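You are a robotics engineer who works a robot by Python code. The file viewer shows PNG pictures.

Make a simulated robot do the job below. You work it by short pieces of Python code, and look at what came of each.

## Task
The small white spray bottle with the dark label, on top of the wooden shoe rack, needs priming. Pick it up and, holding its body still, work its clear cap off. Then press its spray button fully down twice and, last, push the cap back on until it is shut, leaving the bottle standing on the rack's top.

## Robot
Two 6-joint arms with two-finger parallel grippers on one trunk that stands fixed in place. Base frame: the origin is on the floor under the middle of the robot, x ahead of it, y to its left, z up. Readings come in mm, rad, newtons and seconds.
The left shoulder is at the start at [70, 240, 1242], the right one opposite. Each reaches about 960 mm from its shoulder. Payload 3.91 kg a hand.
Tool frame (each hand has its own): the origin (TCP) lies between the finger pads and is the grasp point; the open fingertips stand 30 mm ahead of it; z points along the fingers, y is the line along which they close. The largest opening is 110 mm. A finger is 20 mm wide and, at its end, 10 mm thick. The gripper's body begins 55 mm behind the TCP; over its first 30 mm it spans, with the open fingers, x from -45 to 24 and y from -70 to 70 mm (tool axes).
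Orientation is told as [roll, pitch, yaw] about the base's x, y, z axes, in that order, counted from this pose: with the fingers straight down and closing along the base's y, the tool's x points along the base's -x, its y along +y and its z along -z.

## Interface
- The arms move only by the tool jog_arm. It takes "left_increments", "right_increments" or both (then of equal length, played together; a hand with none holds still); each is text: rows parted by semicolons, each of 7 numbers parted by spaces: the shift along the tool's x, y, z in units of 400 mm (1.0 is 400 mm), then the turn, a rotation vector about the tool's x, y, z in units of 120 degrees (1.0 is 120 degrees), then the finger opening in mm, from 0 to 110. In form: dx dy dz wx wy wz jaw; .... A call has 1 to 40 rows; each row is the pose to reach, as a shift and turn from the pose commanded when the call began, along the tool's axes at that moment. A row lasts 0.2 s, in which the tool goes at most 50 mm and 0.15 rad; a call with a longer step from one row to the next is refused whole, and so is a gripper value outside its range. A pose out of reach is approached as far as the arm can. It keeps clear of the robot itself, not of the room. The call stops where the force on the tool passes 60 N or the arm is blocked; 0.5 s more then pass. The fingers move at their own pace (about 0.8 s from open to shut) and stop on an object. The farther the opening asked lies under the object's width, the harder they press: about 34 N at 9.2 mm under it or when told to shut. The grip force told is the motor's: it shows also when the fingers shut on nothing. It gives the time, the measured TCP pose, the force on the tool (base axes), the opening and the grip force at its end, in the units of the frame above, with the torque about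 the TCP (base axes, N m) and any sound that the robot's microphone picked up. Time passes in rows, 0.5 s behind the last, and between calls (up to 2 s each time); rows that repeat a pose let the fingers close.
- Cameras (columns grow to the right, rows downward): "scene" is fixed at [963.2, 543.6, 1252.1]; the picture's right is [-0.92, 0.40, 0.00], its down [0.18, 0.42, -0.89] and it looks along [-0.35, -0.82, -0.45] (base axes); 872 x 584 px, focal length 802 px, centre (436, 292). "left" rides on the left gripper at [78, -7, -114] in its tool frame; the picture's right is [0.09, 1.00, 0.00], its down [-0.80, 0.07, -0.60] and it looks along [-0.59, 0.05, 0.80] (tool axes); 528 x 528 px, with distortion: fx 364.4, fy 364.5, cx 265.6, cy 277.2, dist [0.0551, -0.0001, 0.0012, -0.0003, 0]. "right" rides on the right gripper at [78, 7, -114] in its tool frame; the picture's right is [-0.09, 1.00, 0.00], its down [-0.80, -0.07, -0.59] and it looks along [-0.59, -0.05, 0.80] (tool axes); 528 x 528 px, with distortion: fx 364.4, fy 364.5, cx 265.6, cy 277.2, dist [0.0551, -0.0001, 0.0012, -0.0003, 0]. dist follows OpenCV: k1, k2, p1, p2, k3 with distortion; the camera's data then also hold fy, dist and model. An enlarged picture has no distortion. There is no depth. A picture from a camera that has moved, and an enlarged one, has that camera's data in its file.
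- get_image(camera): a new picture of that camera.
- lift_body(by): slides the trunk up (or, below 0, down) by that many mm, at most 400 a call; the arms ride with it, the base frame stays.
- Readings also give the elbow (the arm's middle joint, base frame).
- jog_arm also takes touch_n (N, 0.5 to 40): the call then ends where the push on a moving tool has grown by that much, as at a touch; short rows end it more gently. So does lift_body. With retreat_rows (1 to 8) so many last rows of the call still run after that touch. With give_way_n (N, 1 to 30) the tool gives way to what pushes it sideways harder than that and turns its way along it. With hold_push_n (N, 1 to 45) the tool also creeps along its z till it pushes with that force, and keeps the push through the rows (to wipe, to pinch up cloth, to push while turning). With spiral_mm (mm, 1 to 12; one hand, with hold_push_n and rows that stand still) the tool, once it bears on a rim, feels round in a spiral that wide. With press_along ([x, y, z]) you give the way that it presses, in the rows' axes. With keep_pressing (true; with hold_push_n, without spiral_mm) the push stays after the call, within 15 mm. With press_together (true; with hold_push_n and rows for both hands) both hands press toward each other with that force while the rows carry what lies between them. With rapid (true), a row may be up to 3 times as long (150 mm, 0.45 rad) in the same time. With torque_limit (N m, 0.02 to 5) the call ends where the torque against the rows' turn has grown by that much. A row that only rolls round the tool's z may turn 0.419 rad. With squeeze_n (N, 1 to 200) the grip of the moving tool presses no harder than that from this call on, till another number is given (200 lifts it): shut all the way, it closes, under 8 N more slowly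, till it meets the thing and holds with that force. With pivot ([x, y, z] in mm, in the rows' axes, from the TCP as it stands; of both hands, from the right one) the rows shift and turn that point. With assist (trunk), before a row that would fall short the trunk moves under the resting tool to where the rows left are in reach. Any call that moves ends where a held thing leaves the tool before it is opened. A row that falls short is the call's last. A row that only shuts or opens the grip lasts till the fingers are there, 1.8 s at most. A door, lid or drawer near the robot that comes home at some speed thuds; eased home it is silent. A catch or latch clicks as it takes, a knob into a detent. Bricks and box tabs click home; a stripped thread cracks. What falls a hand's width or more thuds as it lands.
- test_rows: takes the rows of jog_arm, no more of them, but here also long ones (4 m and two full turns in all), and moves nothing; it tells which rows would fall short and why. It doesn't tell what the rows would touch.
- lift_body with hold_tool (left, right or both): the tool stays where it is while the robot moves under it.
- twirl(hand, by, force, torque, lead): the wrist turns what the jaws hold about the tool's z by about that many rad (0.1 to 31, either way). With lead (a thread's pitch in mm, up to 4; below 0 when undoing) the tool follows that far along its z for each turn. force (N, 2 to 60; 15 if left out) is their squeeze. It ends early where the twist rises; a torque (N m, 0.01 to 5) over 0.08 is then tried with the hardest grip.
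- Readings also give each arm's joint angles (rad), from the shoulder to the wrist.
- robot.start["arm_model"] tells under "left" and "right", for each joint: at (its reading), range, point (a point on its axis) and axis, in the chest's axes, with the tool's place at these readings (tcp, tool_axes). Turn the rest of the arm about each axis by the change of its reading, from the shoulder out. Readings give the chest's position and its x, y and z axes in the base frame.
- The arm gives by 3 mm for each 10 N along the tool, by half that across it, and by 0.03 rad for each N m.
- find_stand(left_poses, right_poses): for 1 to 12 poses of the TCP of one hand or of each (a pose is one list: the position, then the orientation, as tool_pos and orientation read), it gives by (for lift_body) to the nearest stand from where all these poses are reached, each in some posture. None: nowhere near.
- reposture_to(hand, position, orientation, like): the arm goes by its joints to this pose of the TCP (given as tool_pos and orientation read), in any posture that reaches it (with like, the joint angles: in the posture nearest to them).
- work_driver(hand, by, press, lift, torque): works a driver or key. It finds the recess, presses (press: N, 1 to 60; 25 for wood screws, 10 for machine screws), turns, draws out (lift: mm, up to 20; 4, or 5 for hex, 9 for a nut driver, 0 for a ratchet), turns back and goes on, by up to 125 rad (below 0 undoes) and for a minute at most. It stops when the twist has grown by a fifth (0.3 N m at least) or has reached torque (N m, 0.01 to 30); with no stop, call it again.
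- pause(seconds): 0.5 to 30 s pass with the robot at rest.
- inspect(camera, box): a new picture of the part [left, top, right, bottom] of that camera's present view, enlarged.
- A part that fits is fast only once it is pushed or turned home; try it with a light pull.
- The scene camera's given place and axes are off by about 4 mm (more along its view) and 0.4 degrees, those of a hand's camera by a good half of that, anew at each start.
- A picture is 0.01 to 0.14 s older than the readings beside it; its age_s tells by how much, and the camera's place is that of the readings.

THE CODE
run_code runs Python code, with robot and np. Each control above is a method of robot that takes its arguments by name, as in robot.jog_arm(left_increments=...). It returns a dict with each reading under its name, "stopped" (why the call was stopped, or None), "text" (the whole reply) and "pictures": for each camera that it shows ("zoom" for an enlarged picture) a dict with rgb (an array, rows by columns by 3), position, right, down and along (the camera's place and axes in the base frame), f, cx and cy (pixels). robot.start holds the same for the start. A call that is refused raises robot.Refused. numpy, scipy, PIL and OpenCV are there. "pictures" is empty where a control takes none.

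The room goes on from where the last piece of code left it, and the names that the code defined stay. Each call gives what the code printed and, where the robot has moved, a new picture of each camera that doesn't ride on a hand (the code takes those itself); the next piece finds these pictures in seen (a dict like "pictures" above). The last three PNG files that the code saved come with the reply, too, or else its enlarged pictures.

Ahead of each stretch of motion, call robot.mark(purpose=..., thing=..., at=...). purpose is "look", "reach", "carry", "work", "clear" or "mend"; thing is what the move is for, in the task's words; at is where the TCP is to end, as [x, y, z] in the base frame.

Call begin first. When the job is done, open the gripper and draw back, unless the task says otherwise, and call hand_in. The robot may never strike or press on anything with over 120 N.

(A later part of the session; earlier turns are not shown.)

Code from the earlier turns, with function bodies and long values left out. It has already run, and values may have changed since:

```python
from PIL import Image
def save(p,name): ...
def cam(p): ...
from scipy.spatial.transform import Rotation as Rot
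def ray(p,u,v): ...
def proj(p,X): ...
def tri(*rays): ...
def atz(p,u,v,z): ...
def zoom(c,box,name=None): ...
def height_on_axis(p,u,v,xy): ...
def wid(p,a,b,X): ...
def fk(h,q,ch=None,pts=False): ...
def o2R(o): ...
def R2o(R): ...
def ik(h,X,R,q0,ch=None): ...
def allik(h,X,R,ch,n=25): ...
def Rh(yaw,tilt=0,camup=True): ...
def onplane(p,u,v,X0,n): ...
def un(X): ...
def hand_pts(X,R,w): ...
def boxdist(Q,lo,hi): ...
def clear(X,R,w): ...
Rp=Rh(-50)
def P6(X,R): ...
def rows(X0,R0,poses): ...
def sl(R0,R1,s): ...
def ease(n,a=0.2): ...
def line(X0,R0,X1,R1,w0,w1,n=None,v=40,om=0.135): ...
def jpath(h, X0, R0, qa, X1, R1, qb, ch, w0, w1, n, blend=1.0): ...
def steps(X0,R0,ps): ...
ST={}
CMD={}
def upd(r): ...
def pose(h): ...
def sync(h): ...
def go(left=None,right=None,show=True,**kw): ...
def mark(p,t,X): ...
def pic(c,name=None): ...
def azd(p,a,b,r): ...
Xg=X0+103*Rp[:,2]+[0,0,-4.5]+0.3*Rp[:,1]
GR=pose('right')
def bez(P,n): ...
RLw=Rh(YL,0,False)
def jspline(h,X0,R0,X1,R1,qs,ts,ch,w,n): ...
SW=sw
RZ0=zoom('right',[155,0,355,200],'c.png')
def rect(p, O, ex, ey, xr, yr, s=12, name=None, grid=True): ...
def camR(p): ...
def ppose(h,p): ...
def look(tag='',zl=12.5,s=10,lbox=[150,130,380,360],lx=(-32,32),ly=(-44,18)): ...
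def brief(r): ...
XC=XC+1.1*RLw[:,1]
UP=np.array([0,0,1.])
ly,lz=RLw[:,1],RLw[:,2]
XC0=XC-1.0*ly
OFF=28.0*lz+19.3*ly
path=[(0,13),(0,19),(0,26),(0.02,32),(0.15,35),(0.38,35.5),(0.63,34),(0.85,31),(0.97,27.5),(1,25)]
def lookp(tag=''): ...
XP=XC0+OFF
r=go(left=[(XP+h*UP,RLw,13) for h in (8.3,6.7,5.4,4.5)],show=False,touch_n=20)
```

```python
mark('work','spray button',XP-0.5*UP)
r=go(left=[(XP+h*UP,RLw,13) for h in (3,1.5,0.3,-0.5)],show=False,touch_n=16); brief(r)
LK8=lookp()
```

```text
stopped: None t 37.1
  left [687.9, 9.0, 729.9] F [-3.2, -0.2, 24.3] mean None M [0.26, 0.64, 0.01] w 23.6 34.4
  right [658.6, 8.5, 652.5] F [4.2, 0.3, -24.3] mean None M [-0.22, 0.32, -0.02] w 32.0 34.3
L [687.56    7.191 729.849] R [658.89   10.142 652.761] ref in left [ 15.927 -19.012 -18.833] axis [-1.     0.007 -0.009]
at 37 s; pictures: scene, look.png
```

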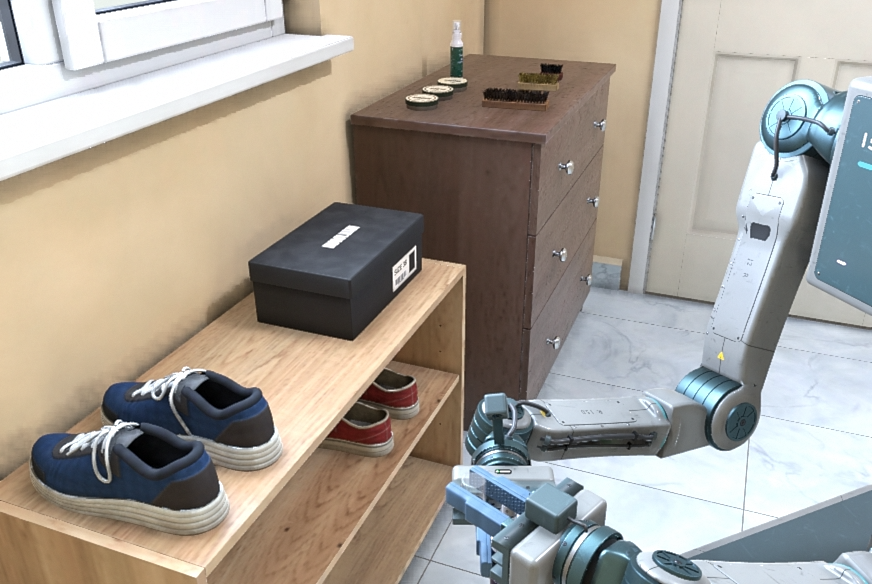

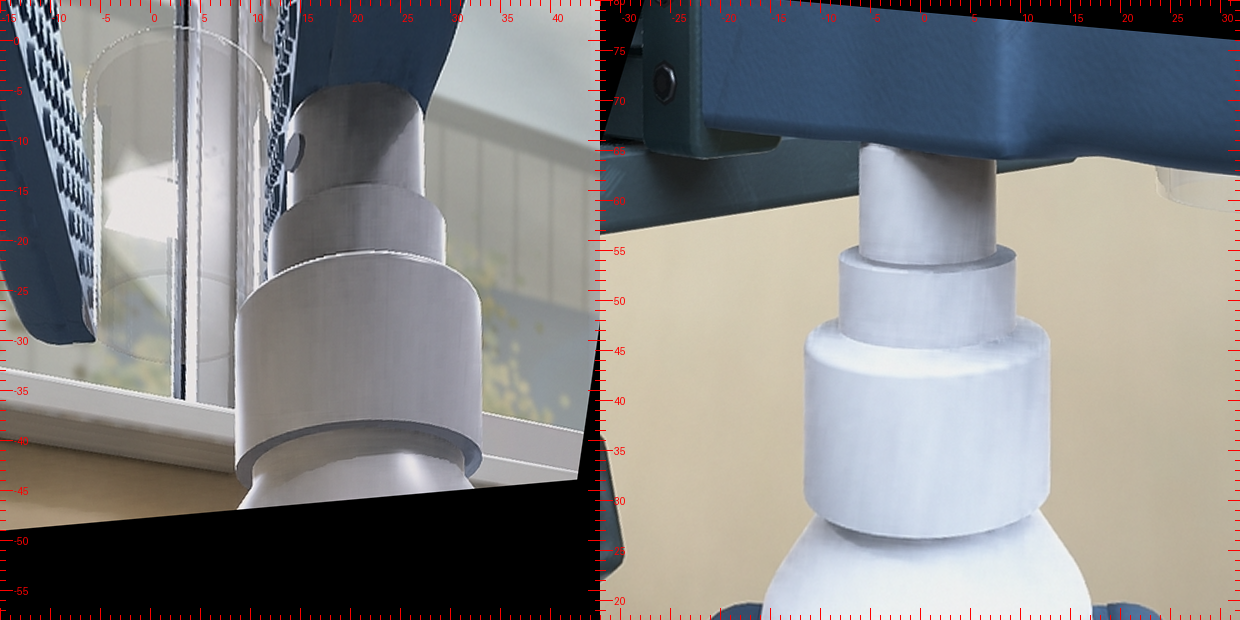

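```python
mark('work','spray button',XP+23*UP)
r=go(left=[(XP+h*UP,RLw,13) for h in (4,11,18,23)],show=False); brief(r)
LK9=lookp('_up')
mark('work','spray button',XP-0.5*UP)
r=go(left=[(XP+h*UP,RLw,13) for h in (19.5,15.5,11.5,7.5,4,1.3,-0.5)],show=False,touch_n=34); brief(r)
LK10=lookp('_down')
```

```text
stopped: None t 38.3
  left [686.9, 8.9, 744.5] F [0.6, 0.4, 0.8] mean None M [-0.01, 0.02, -0.04] w 23.6 33.9
  right [658.9, 8.6, 661.1] F [0.2, -0.1, -1.4] mean None M [0.04, 0.01, -0.03] w 32.0 33.6
L [686.174   7.81  743.661] R [658.511  10.267 660.246] ref in left [ 21.954 -19.548 -17.663] axis [-1.    -0.004 -0.002]
stopped: None t 40.0
  left [686.9, 7.8, 730.2] F [-1.6, 1.2, 22.2] mean None M [0.19, 0.57, -0.03] w 23.6 34.0
  right [659.8, 8.6, 653.8] F [2.0, -0.5, -23.4] mean None M [-0.17, 0.25, 0.0] w 32.0 33.8
L [687.909   6.915 731.148] R [657.975   8.585 653.21 ] ref in left [ 16.741 -20.847 -18.242] axis [-1.     0.007 -0.01 ]
at 40 s; pictures: scene, look_up.png, look_down.png
```

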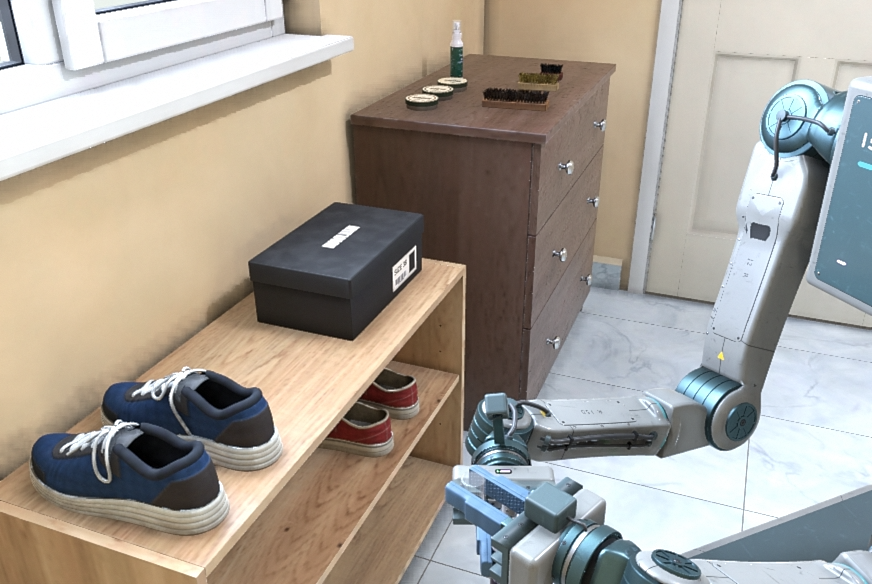

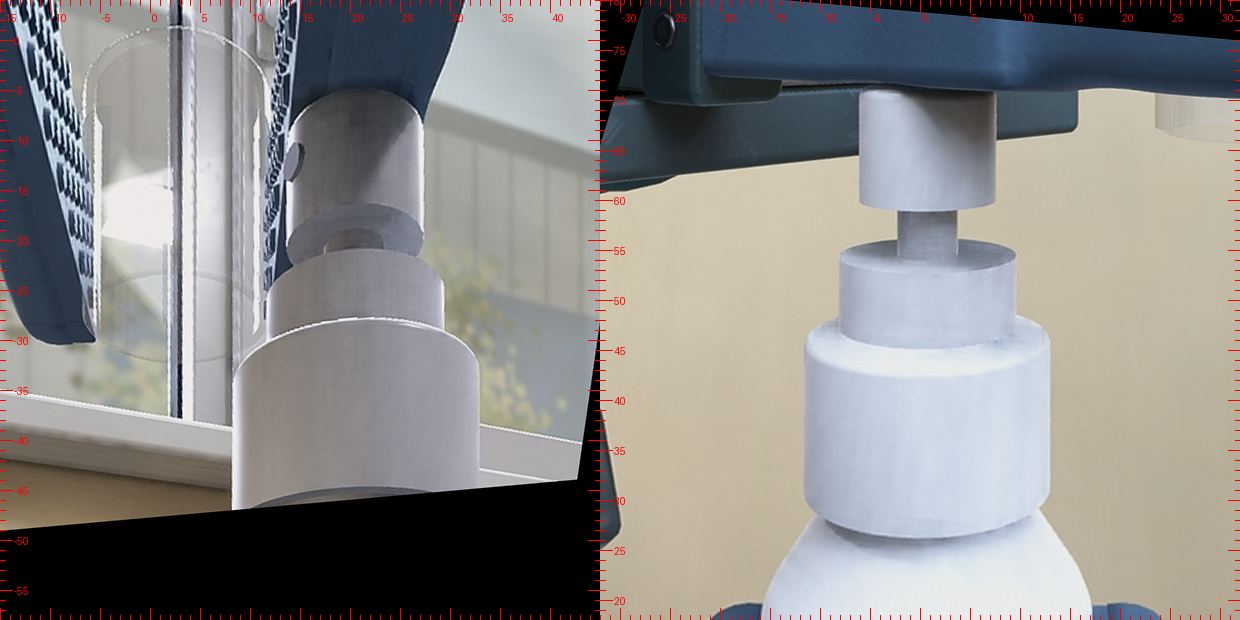

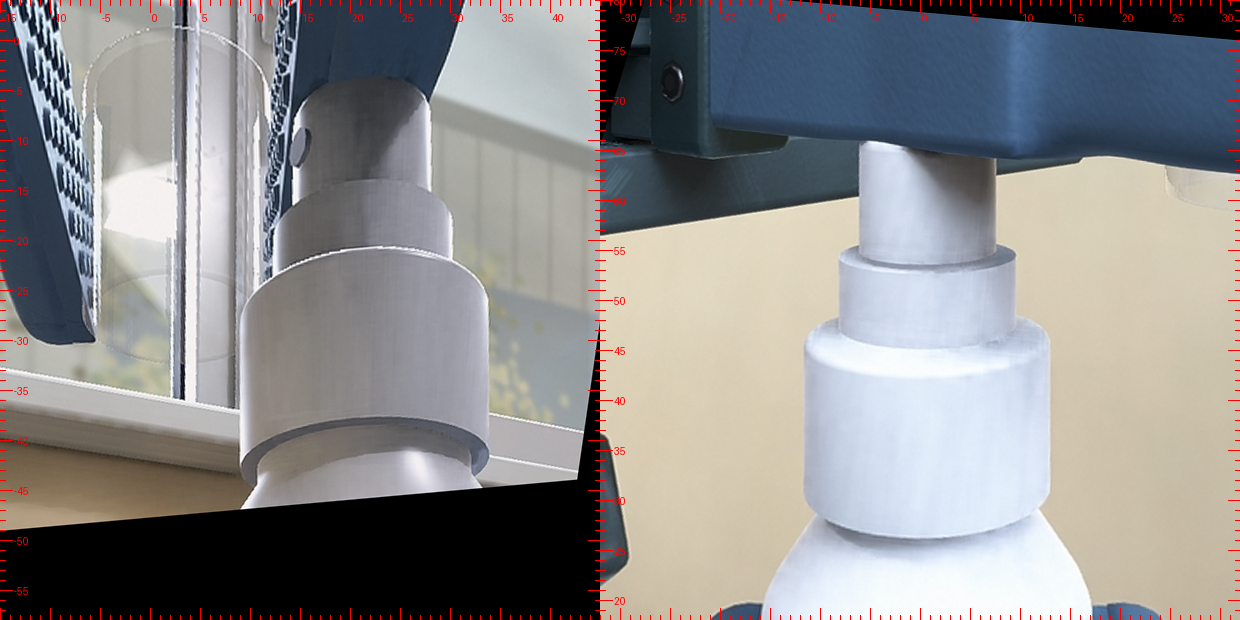

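```python
mark('carry','clear cap',XC0+31*UP)
path=[(1,5),(1,14),(1,24),(0.97,32),(0.84,37),(0.6,39),(0.35,39),(0.14,37.5),(0.03,34.5),(0,31)]
r=go(left=[(XC0+a*OFF+h*UP,RLw,13) for a,h in path],show=False); brief(r)
LK11=look(lbox=[150,90,380,320],ly=(-58,4))
```

```text
stopped: None t 42.4
  left [658.8, 28.0, 752.1] F [-0.2, -0.3, -0.8] mean None M [0.02, -0.01, 0.01] w 23.6 34.2
  right [658.4, 9.1, 658.3] F [0.0, -0.2, -1.4] mean None M [0.0, -0.01, 0.04] w 32.0 33.8
L [658.021  26.645 752.139] R [658.988   8.637 657.372] ref in left [33.297 -0.762 12.077] axis [-1.     0.003 -0.002]
at 42 s; pictures: scene, look.png
```

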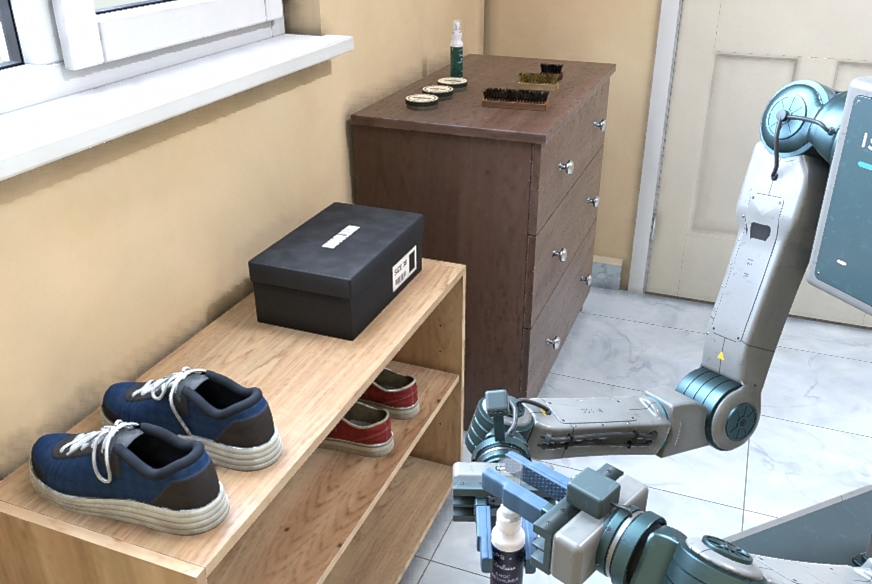

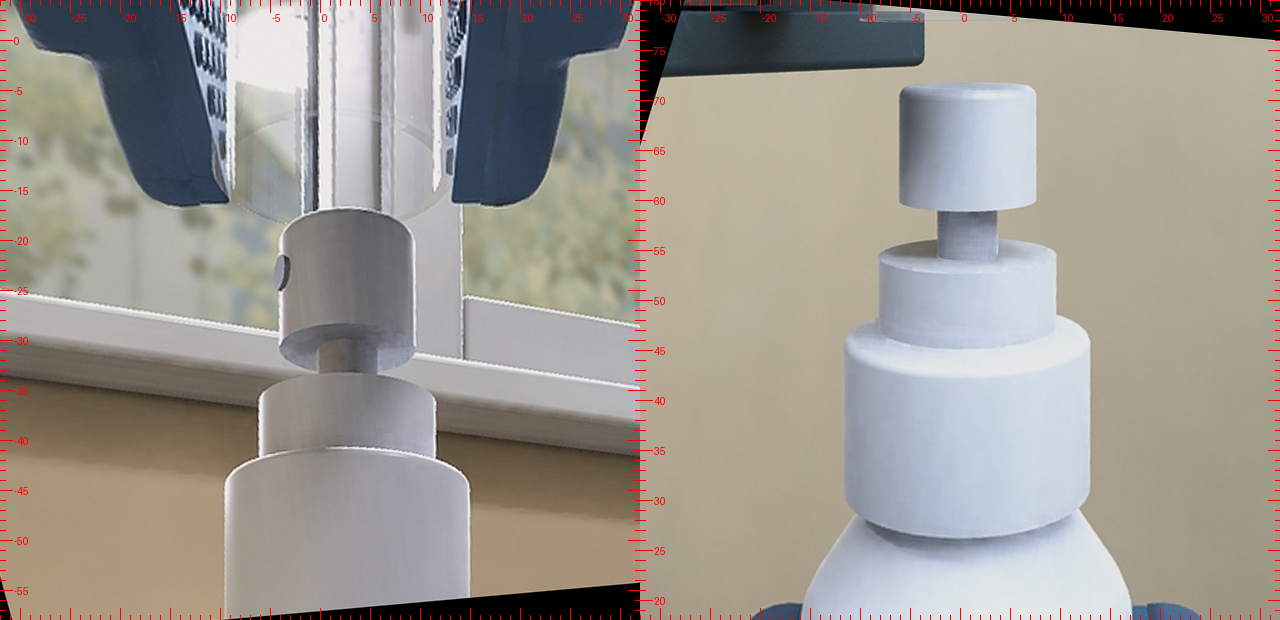

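```python
XC1=XC0-1.4*ly-0.75*lz
mark('carry','clear cap',XC1+12*UP)
r=go(left=[(XC0+(XC1-XC0)*a+h*UP,RLw,13) for a,h in ((.6,28),(1,23),(1,18),(1,14),(1,12))],show=False,touch_n=5); brief(r)
LK12=look()
```

```text
stopped: None t 43.8
  left [656.6, 27.4, 734.2] F [-0.4, 0.4, 0.7] mean None M [0.01, 0.01, 0.02] w 23.6 34.2
  right [658.4, 9.1, 658.4] F [1.0, 0.3, -0.7] mean None M [-0.02, 0.01, -0.01] w 32.0 34.2
L [656.923  26.703 733.21 ] R [658.991   8.648 657.389] ref in left [14.381  0.227 12.524] axis [-1.     0.002  0.   ]
at 44 s; pictures: scene, look.png
```

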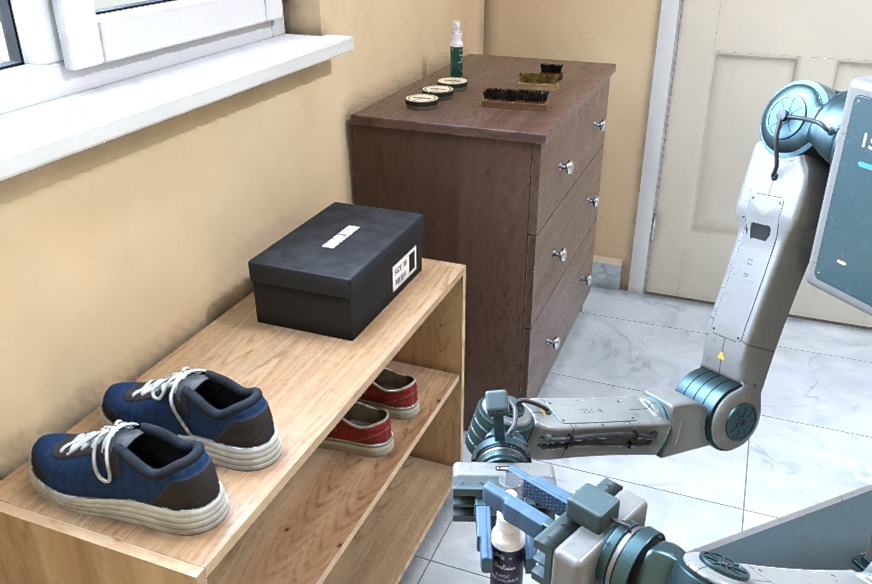

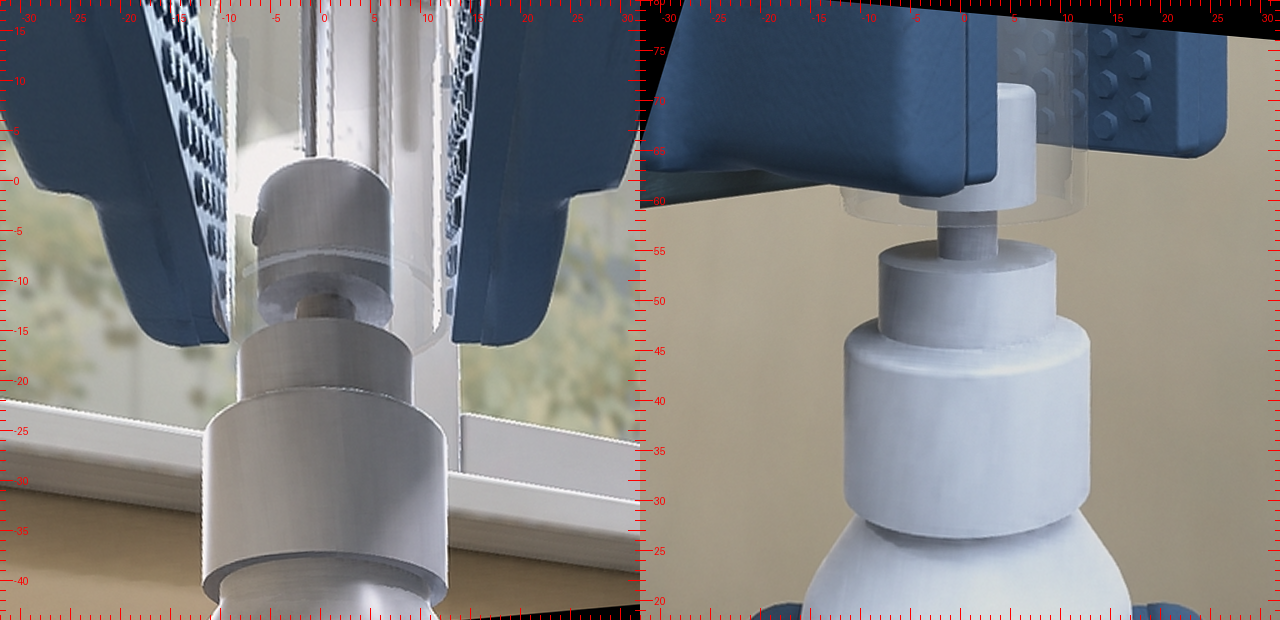

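```python
XC2=XC1+0.75*ly-0.3*lz
mark('work','clear cap',XC2)
r=go(left=[(XC2+h*UP,RLw,13) for h in (10,7.5,5,3,1,-1,-3,-5,-7,-8.5,-9.5)],show=False,touch_n=26); brief(r)
LK13=look()
```

```text
stopped: None t 46.2
  left [657.7, 28.8, 718.3] F [-1.3, 0.4, 14.8] mean None M [-0.14, 0.05, -0.02] w 23.6 34.0
  right [659.8, 9.7, 654.1] F [2.1, -0.6, -15.8] mean None M [-0.15, 0.06, -0.03] w 32.0 34.5
  > heard: snap
L [657.994  27.89  718.221] R [658.315   8.976 654.862] ref in left [ 2.042 -1.41  12.395] axis [-1.     0.008  0.002]
at 46 s; pictures: scene, look.png
```

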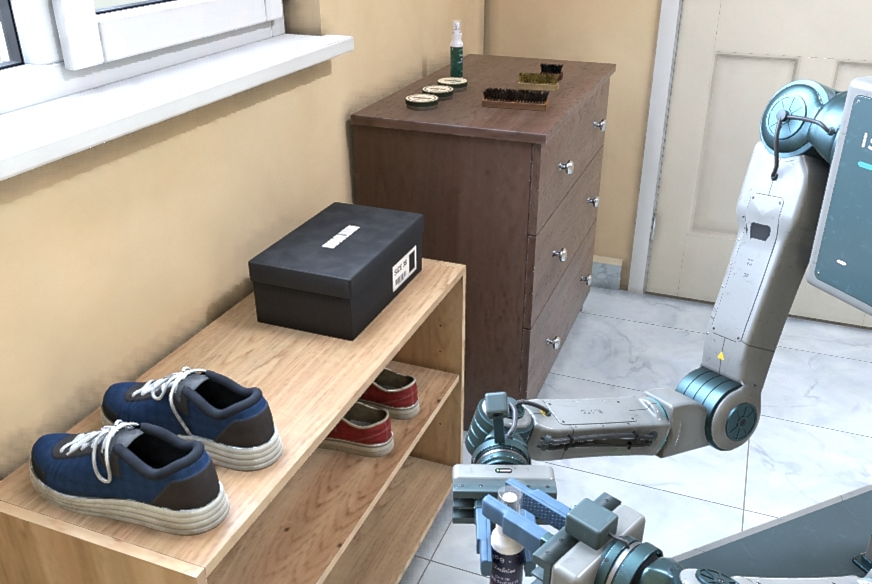

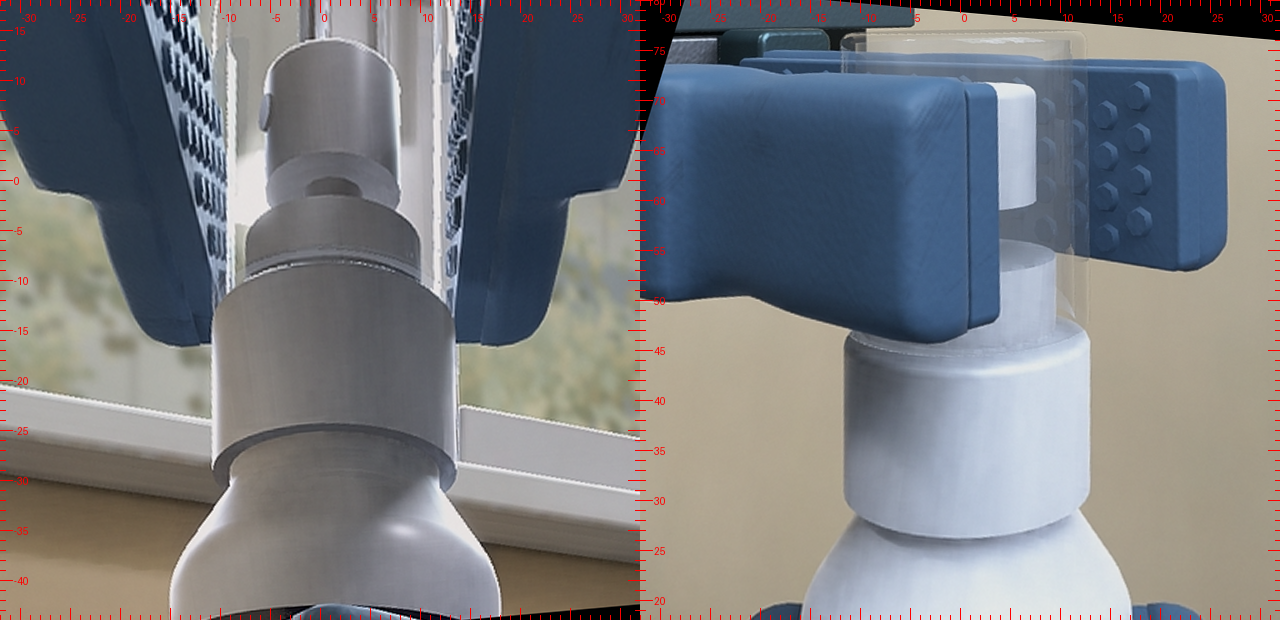

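```python
mark('work','clear cap',XC2+3.5*UP)
r=go(left=[(XC2+h*UP,RLw,13) for h in (-6,-2,1,2.7,3.5)],show=False); brief(r)
LK14=look()
```

```text
stopped: None t 47.5
  left [657.2, 28.1, 724.2] F [-0.1, 0.1, -2.2] mean None M [0.06, 0.02, -0.04] w 23.6 34.1
  right [658.4, 9.4, 659.5] F [1.7, 1.1, 1.9] mean None M [-0.04, -0.01, 0.01] w 32.0 33.8
L [658.874  27.508 723.158] R [658.443   9.15  659.331] ref in left [ 2.315 -2.339 11.917] axis [-1.    -0.001 -0.004]
at 48 s; pictures: scene, look.png
```

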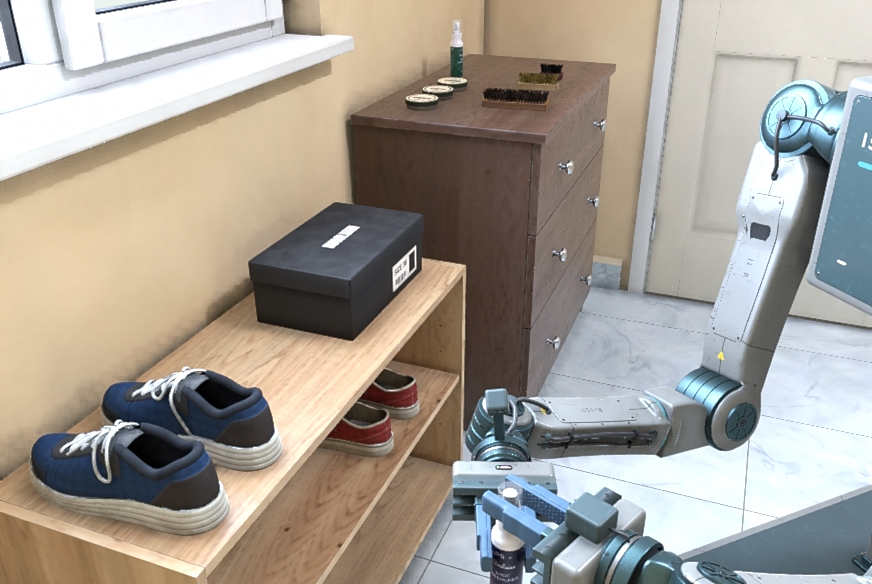

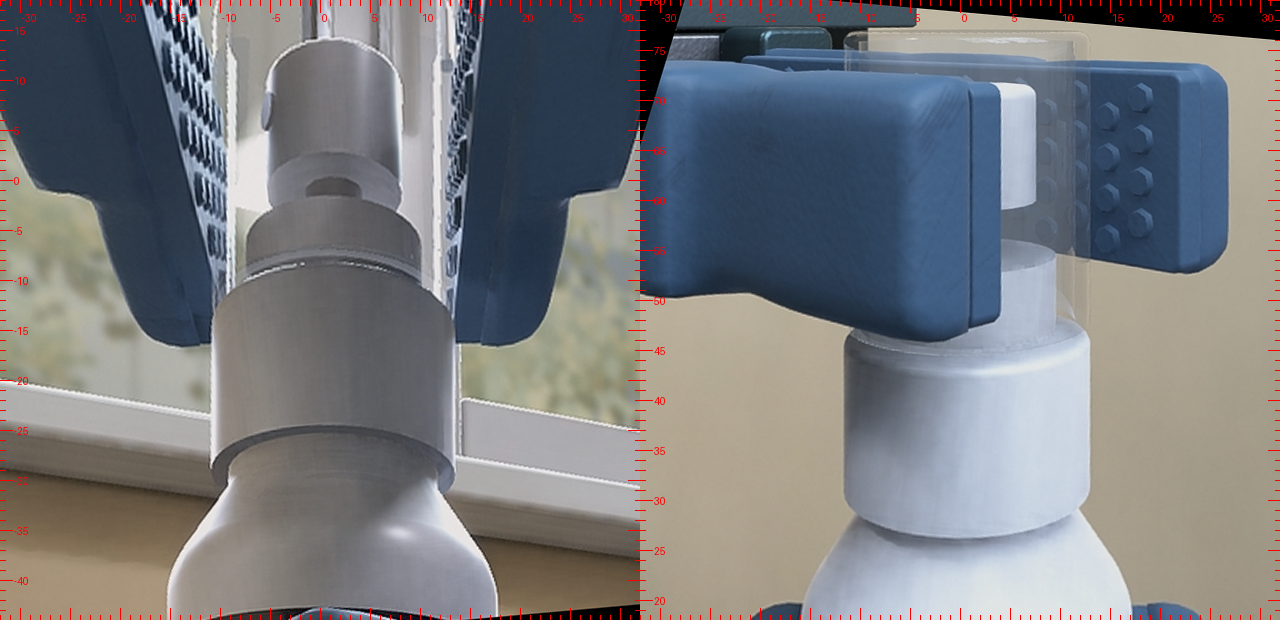

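```python
XL0=CMD['left'][0]; XLb=XL0-100*lz
mark('clear','clear cap',XLb)
r=go(left=[(XL0,RLw,48)],show=False); brief(r)
if ST['left_grip_width']>38:
    r=go(left=line(XL0,RLw,XLb,RLw,48,70,n=6),show=False); brief(r)
RZ1=zoom('right',[155,0,355,200])
ims=[]
for p in(RZ0,RZ1):
    X,R=ppose('right',p); ims.append(rect(p,X+7*R[:,2],R[:,1],R[:,0],(-22,22),(22,80),13))
I=Image.new('RGB',(ims[0].width*2,ims[0].height)); I.paste(ims[0],(0,0)); I.paste(ims[1],(ims[0].width,0)); I.save('cmp.png')
Xh=Xg+12*UP; zp=Rp[:,2]
back=[SW[i] for i in list(range(22,2,-1))]+[( (SW[2][0]+SW[1][0])/2, sl(SW[2][1],SW[1][1],.5),18)]
back+=[(Xg-d*zp+h*UP,Rp,18) for d,h in ((112,54),(90,51),(68,47),(47,42),(28,36),(13,29),(4,21),(0.5,15),(0,12))]
print(len(back),steps(*CMD['right'],back),np.min([clear(p[0],p[1],32) for p in back],axis=0),robot.test_rows(right_increments=rows(*CMD['right'],back))['text'])
```

```text
stopped: None t 48.3
  left [657.3, 27.9, 724.9] F [0.1, -1.0, 0.7] mean [-0.39, -0.59, -1.42] M [0.01, -0.04, 0.01] w 47.7 0.0
  right [658.7, 9.1, 657.9] F [0.5, 0.0, -1.2] mean [0.3, 0.28, 0.38] M [0.0, 0.02, -0.02] w 32.0 34.0
stopped: None t 50.1
  left [618.0, 122.1, 724.0] F [0.0, -0.4, 0.2] mean None M [-0.02, -0.05, -0.05] w 68.5 0.1
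  right [658.7, 9.4, 657.9] F [0.2, -0.4, -1.1] mean None M [-0.01, 0.0, -0.01] w 32.0 33.9
30 (np.float64(27.444012736108913), 0.11652525210246112) [ 44  14  82 377] every row is in reach
at 50 s; pictures: scene, cmp.png
```

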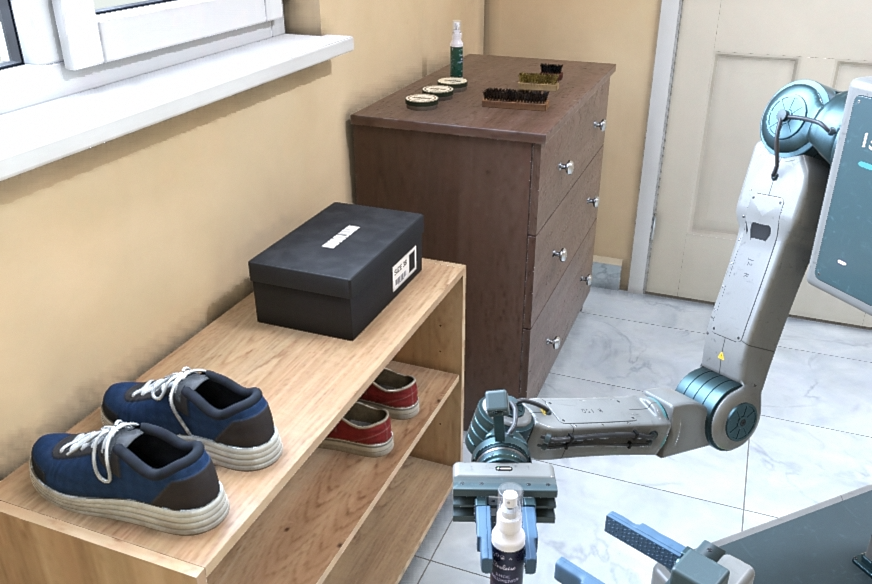

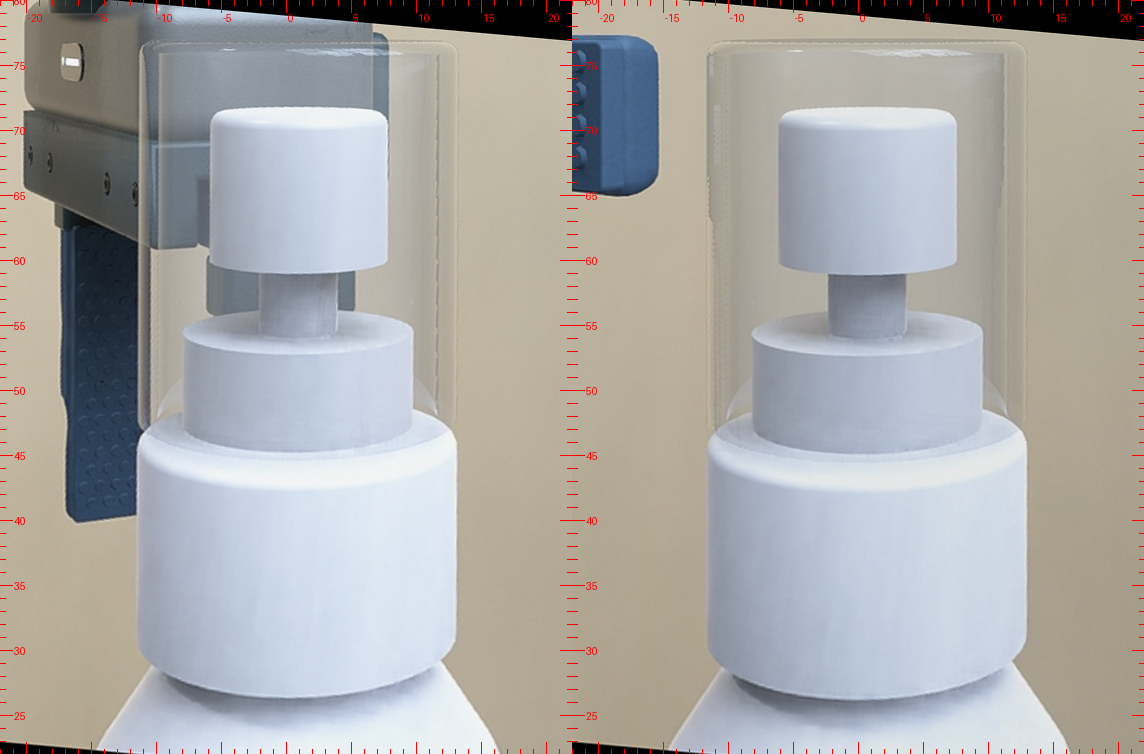

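```python
mark('carry','small white spray bottle',Xg)
r=go(right=back,show=False); brief(r); print(ST['right_joint angles'],Rot.from_matrix(pose('right')[1]@Rp.T).as_rotvec())
if not r['stopped'] and np.linalg.norm(pose('right')[0]-Xh)<6:
    r=go(right=[(Xg+h*UP,Rp,18) for h in (9,6,3.5,1.7,0.3,-1,-2)],show=False,touch_n=4); brief(r)
print(GR[0])
G5=pic('right','a.png'); A9=zoom('scene',[240,260,420,380],'b.png')
```

```text
stopped: None t 56.5
  left [616.8, 120.4, 725.5] F [-0.3, 0.3, -0.6] mean None M [-0.01, 0.0, 0.01] w 68.5 0.0
  right [717.6, -574.8, 644.4] F [0.2, 0.1, -1.1] mean None M [0.0, -0.01, -0.01] w 32.0 34.1
[0.398, 0.367, 0.0, 1.293, -1.093, -0.782, -1.759] [ 0.003 -0.002  0.002]
stopped: None t 58.3
  left [616.6, 120.5, 725.7] F [0.4, 0.3, -0.6] mean None M [-0.04, -0.02, -0.01] w 68.5 0.1
  right [717.8, -577.1, 633.2] F [0.0, 0.0, 0.1] mean None M [0.02, 0.06, -0.04] w 32.0 33.9
[ 717.1 -576.3  632.8]
at 58 s; pictures: scene, a.png, b.png
```

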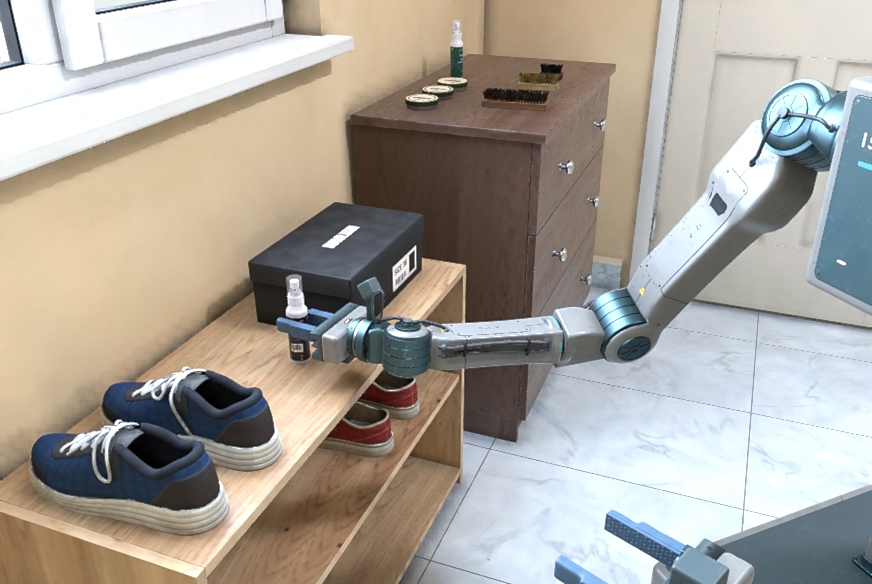

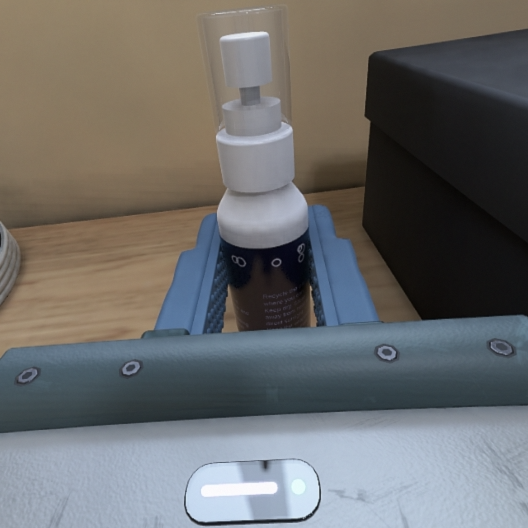

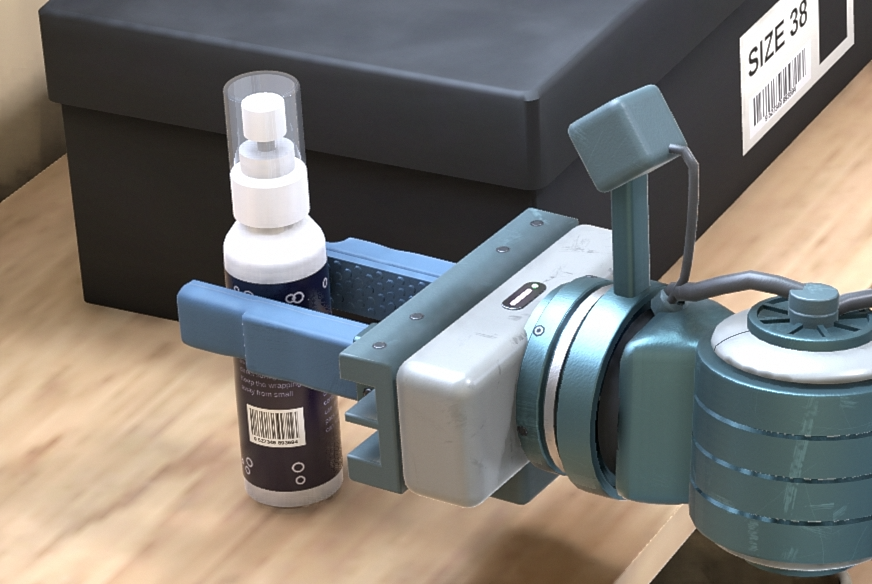

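```python
X0=CMD['right'][0]; Xe=X0-150*zp+20*UP
mark('clear','small white spray bottle',Xe)
r=go(right=[(X0,Rp,62)],show=False); brief(r)
if ST['right_grip_width']>52:
    r=go(right=line(X0,Rp,Xe,Rp,62,76,n=8),show=False); brief(r)
G6=pic('right','a.png'); Z9=zoom('scene',[240,260,360,380],'b.png'); Z10=zoom('right',[195,10,325,140],'c.png')
```

```text
stopped: None t 59.1
  left [616.7, 120.5, 725.6] F [0.7, -0.1, 0.6] mean [-0.14, -0.11, 0.09] M [0.01, 0.01, 0.01] w 68.5 0.0
  right [717.9, -575.9, 631.2] F [0.1, 0.3, -0.2] mean [0.08, -0.03, 0.7] M [0.01, -0.02, -0.02] w 62.0 0.1
stopped: None t 61.2
  left [616.7, 120.7, 725.6] F [0.1, 0.1, 0.2] mean None M [0.0, -0.03, 0.0] w 68.5 0.1
  right [621.8, -458.9, 652.1] F [-1.1, -0.2, -0.2] mean None M [0.0, -0.02, -0.01] w 75.5 0.1
at 61 s; pictures: scene, a.png, b.png, c.png
```

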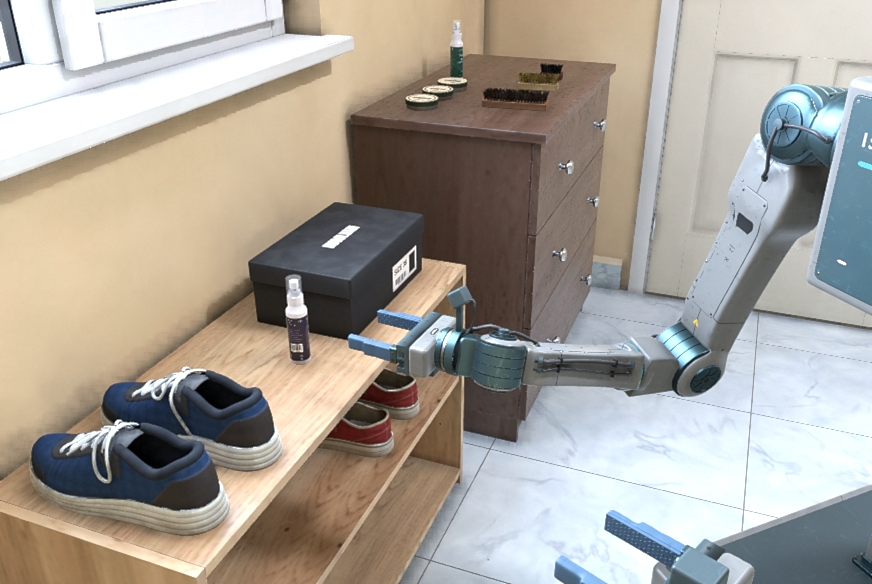

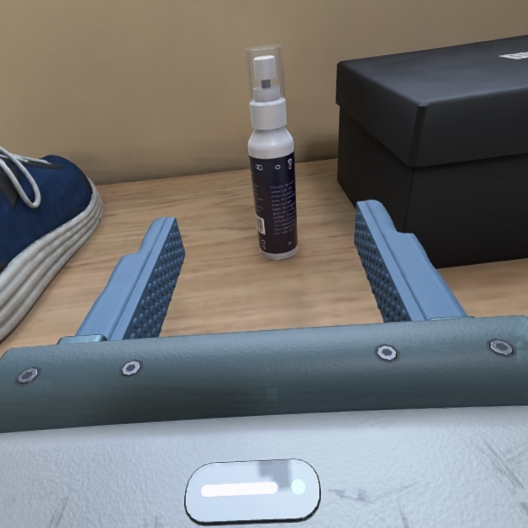

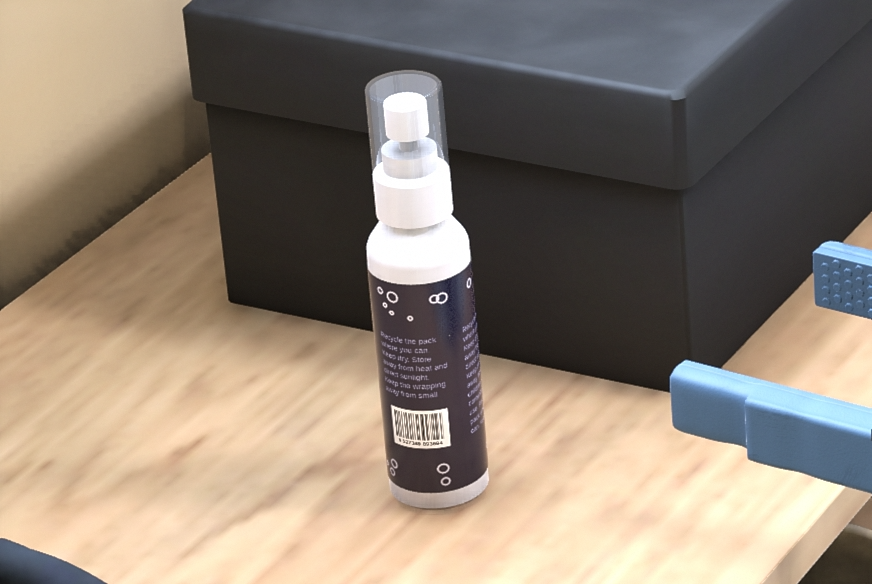

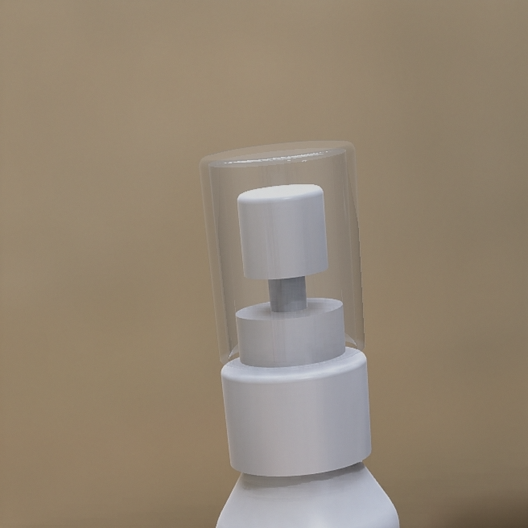

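Request:
hand_in()

```text
Handed in.
```

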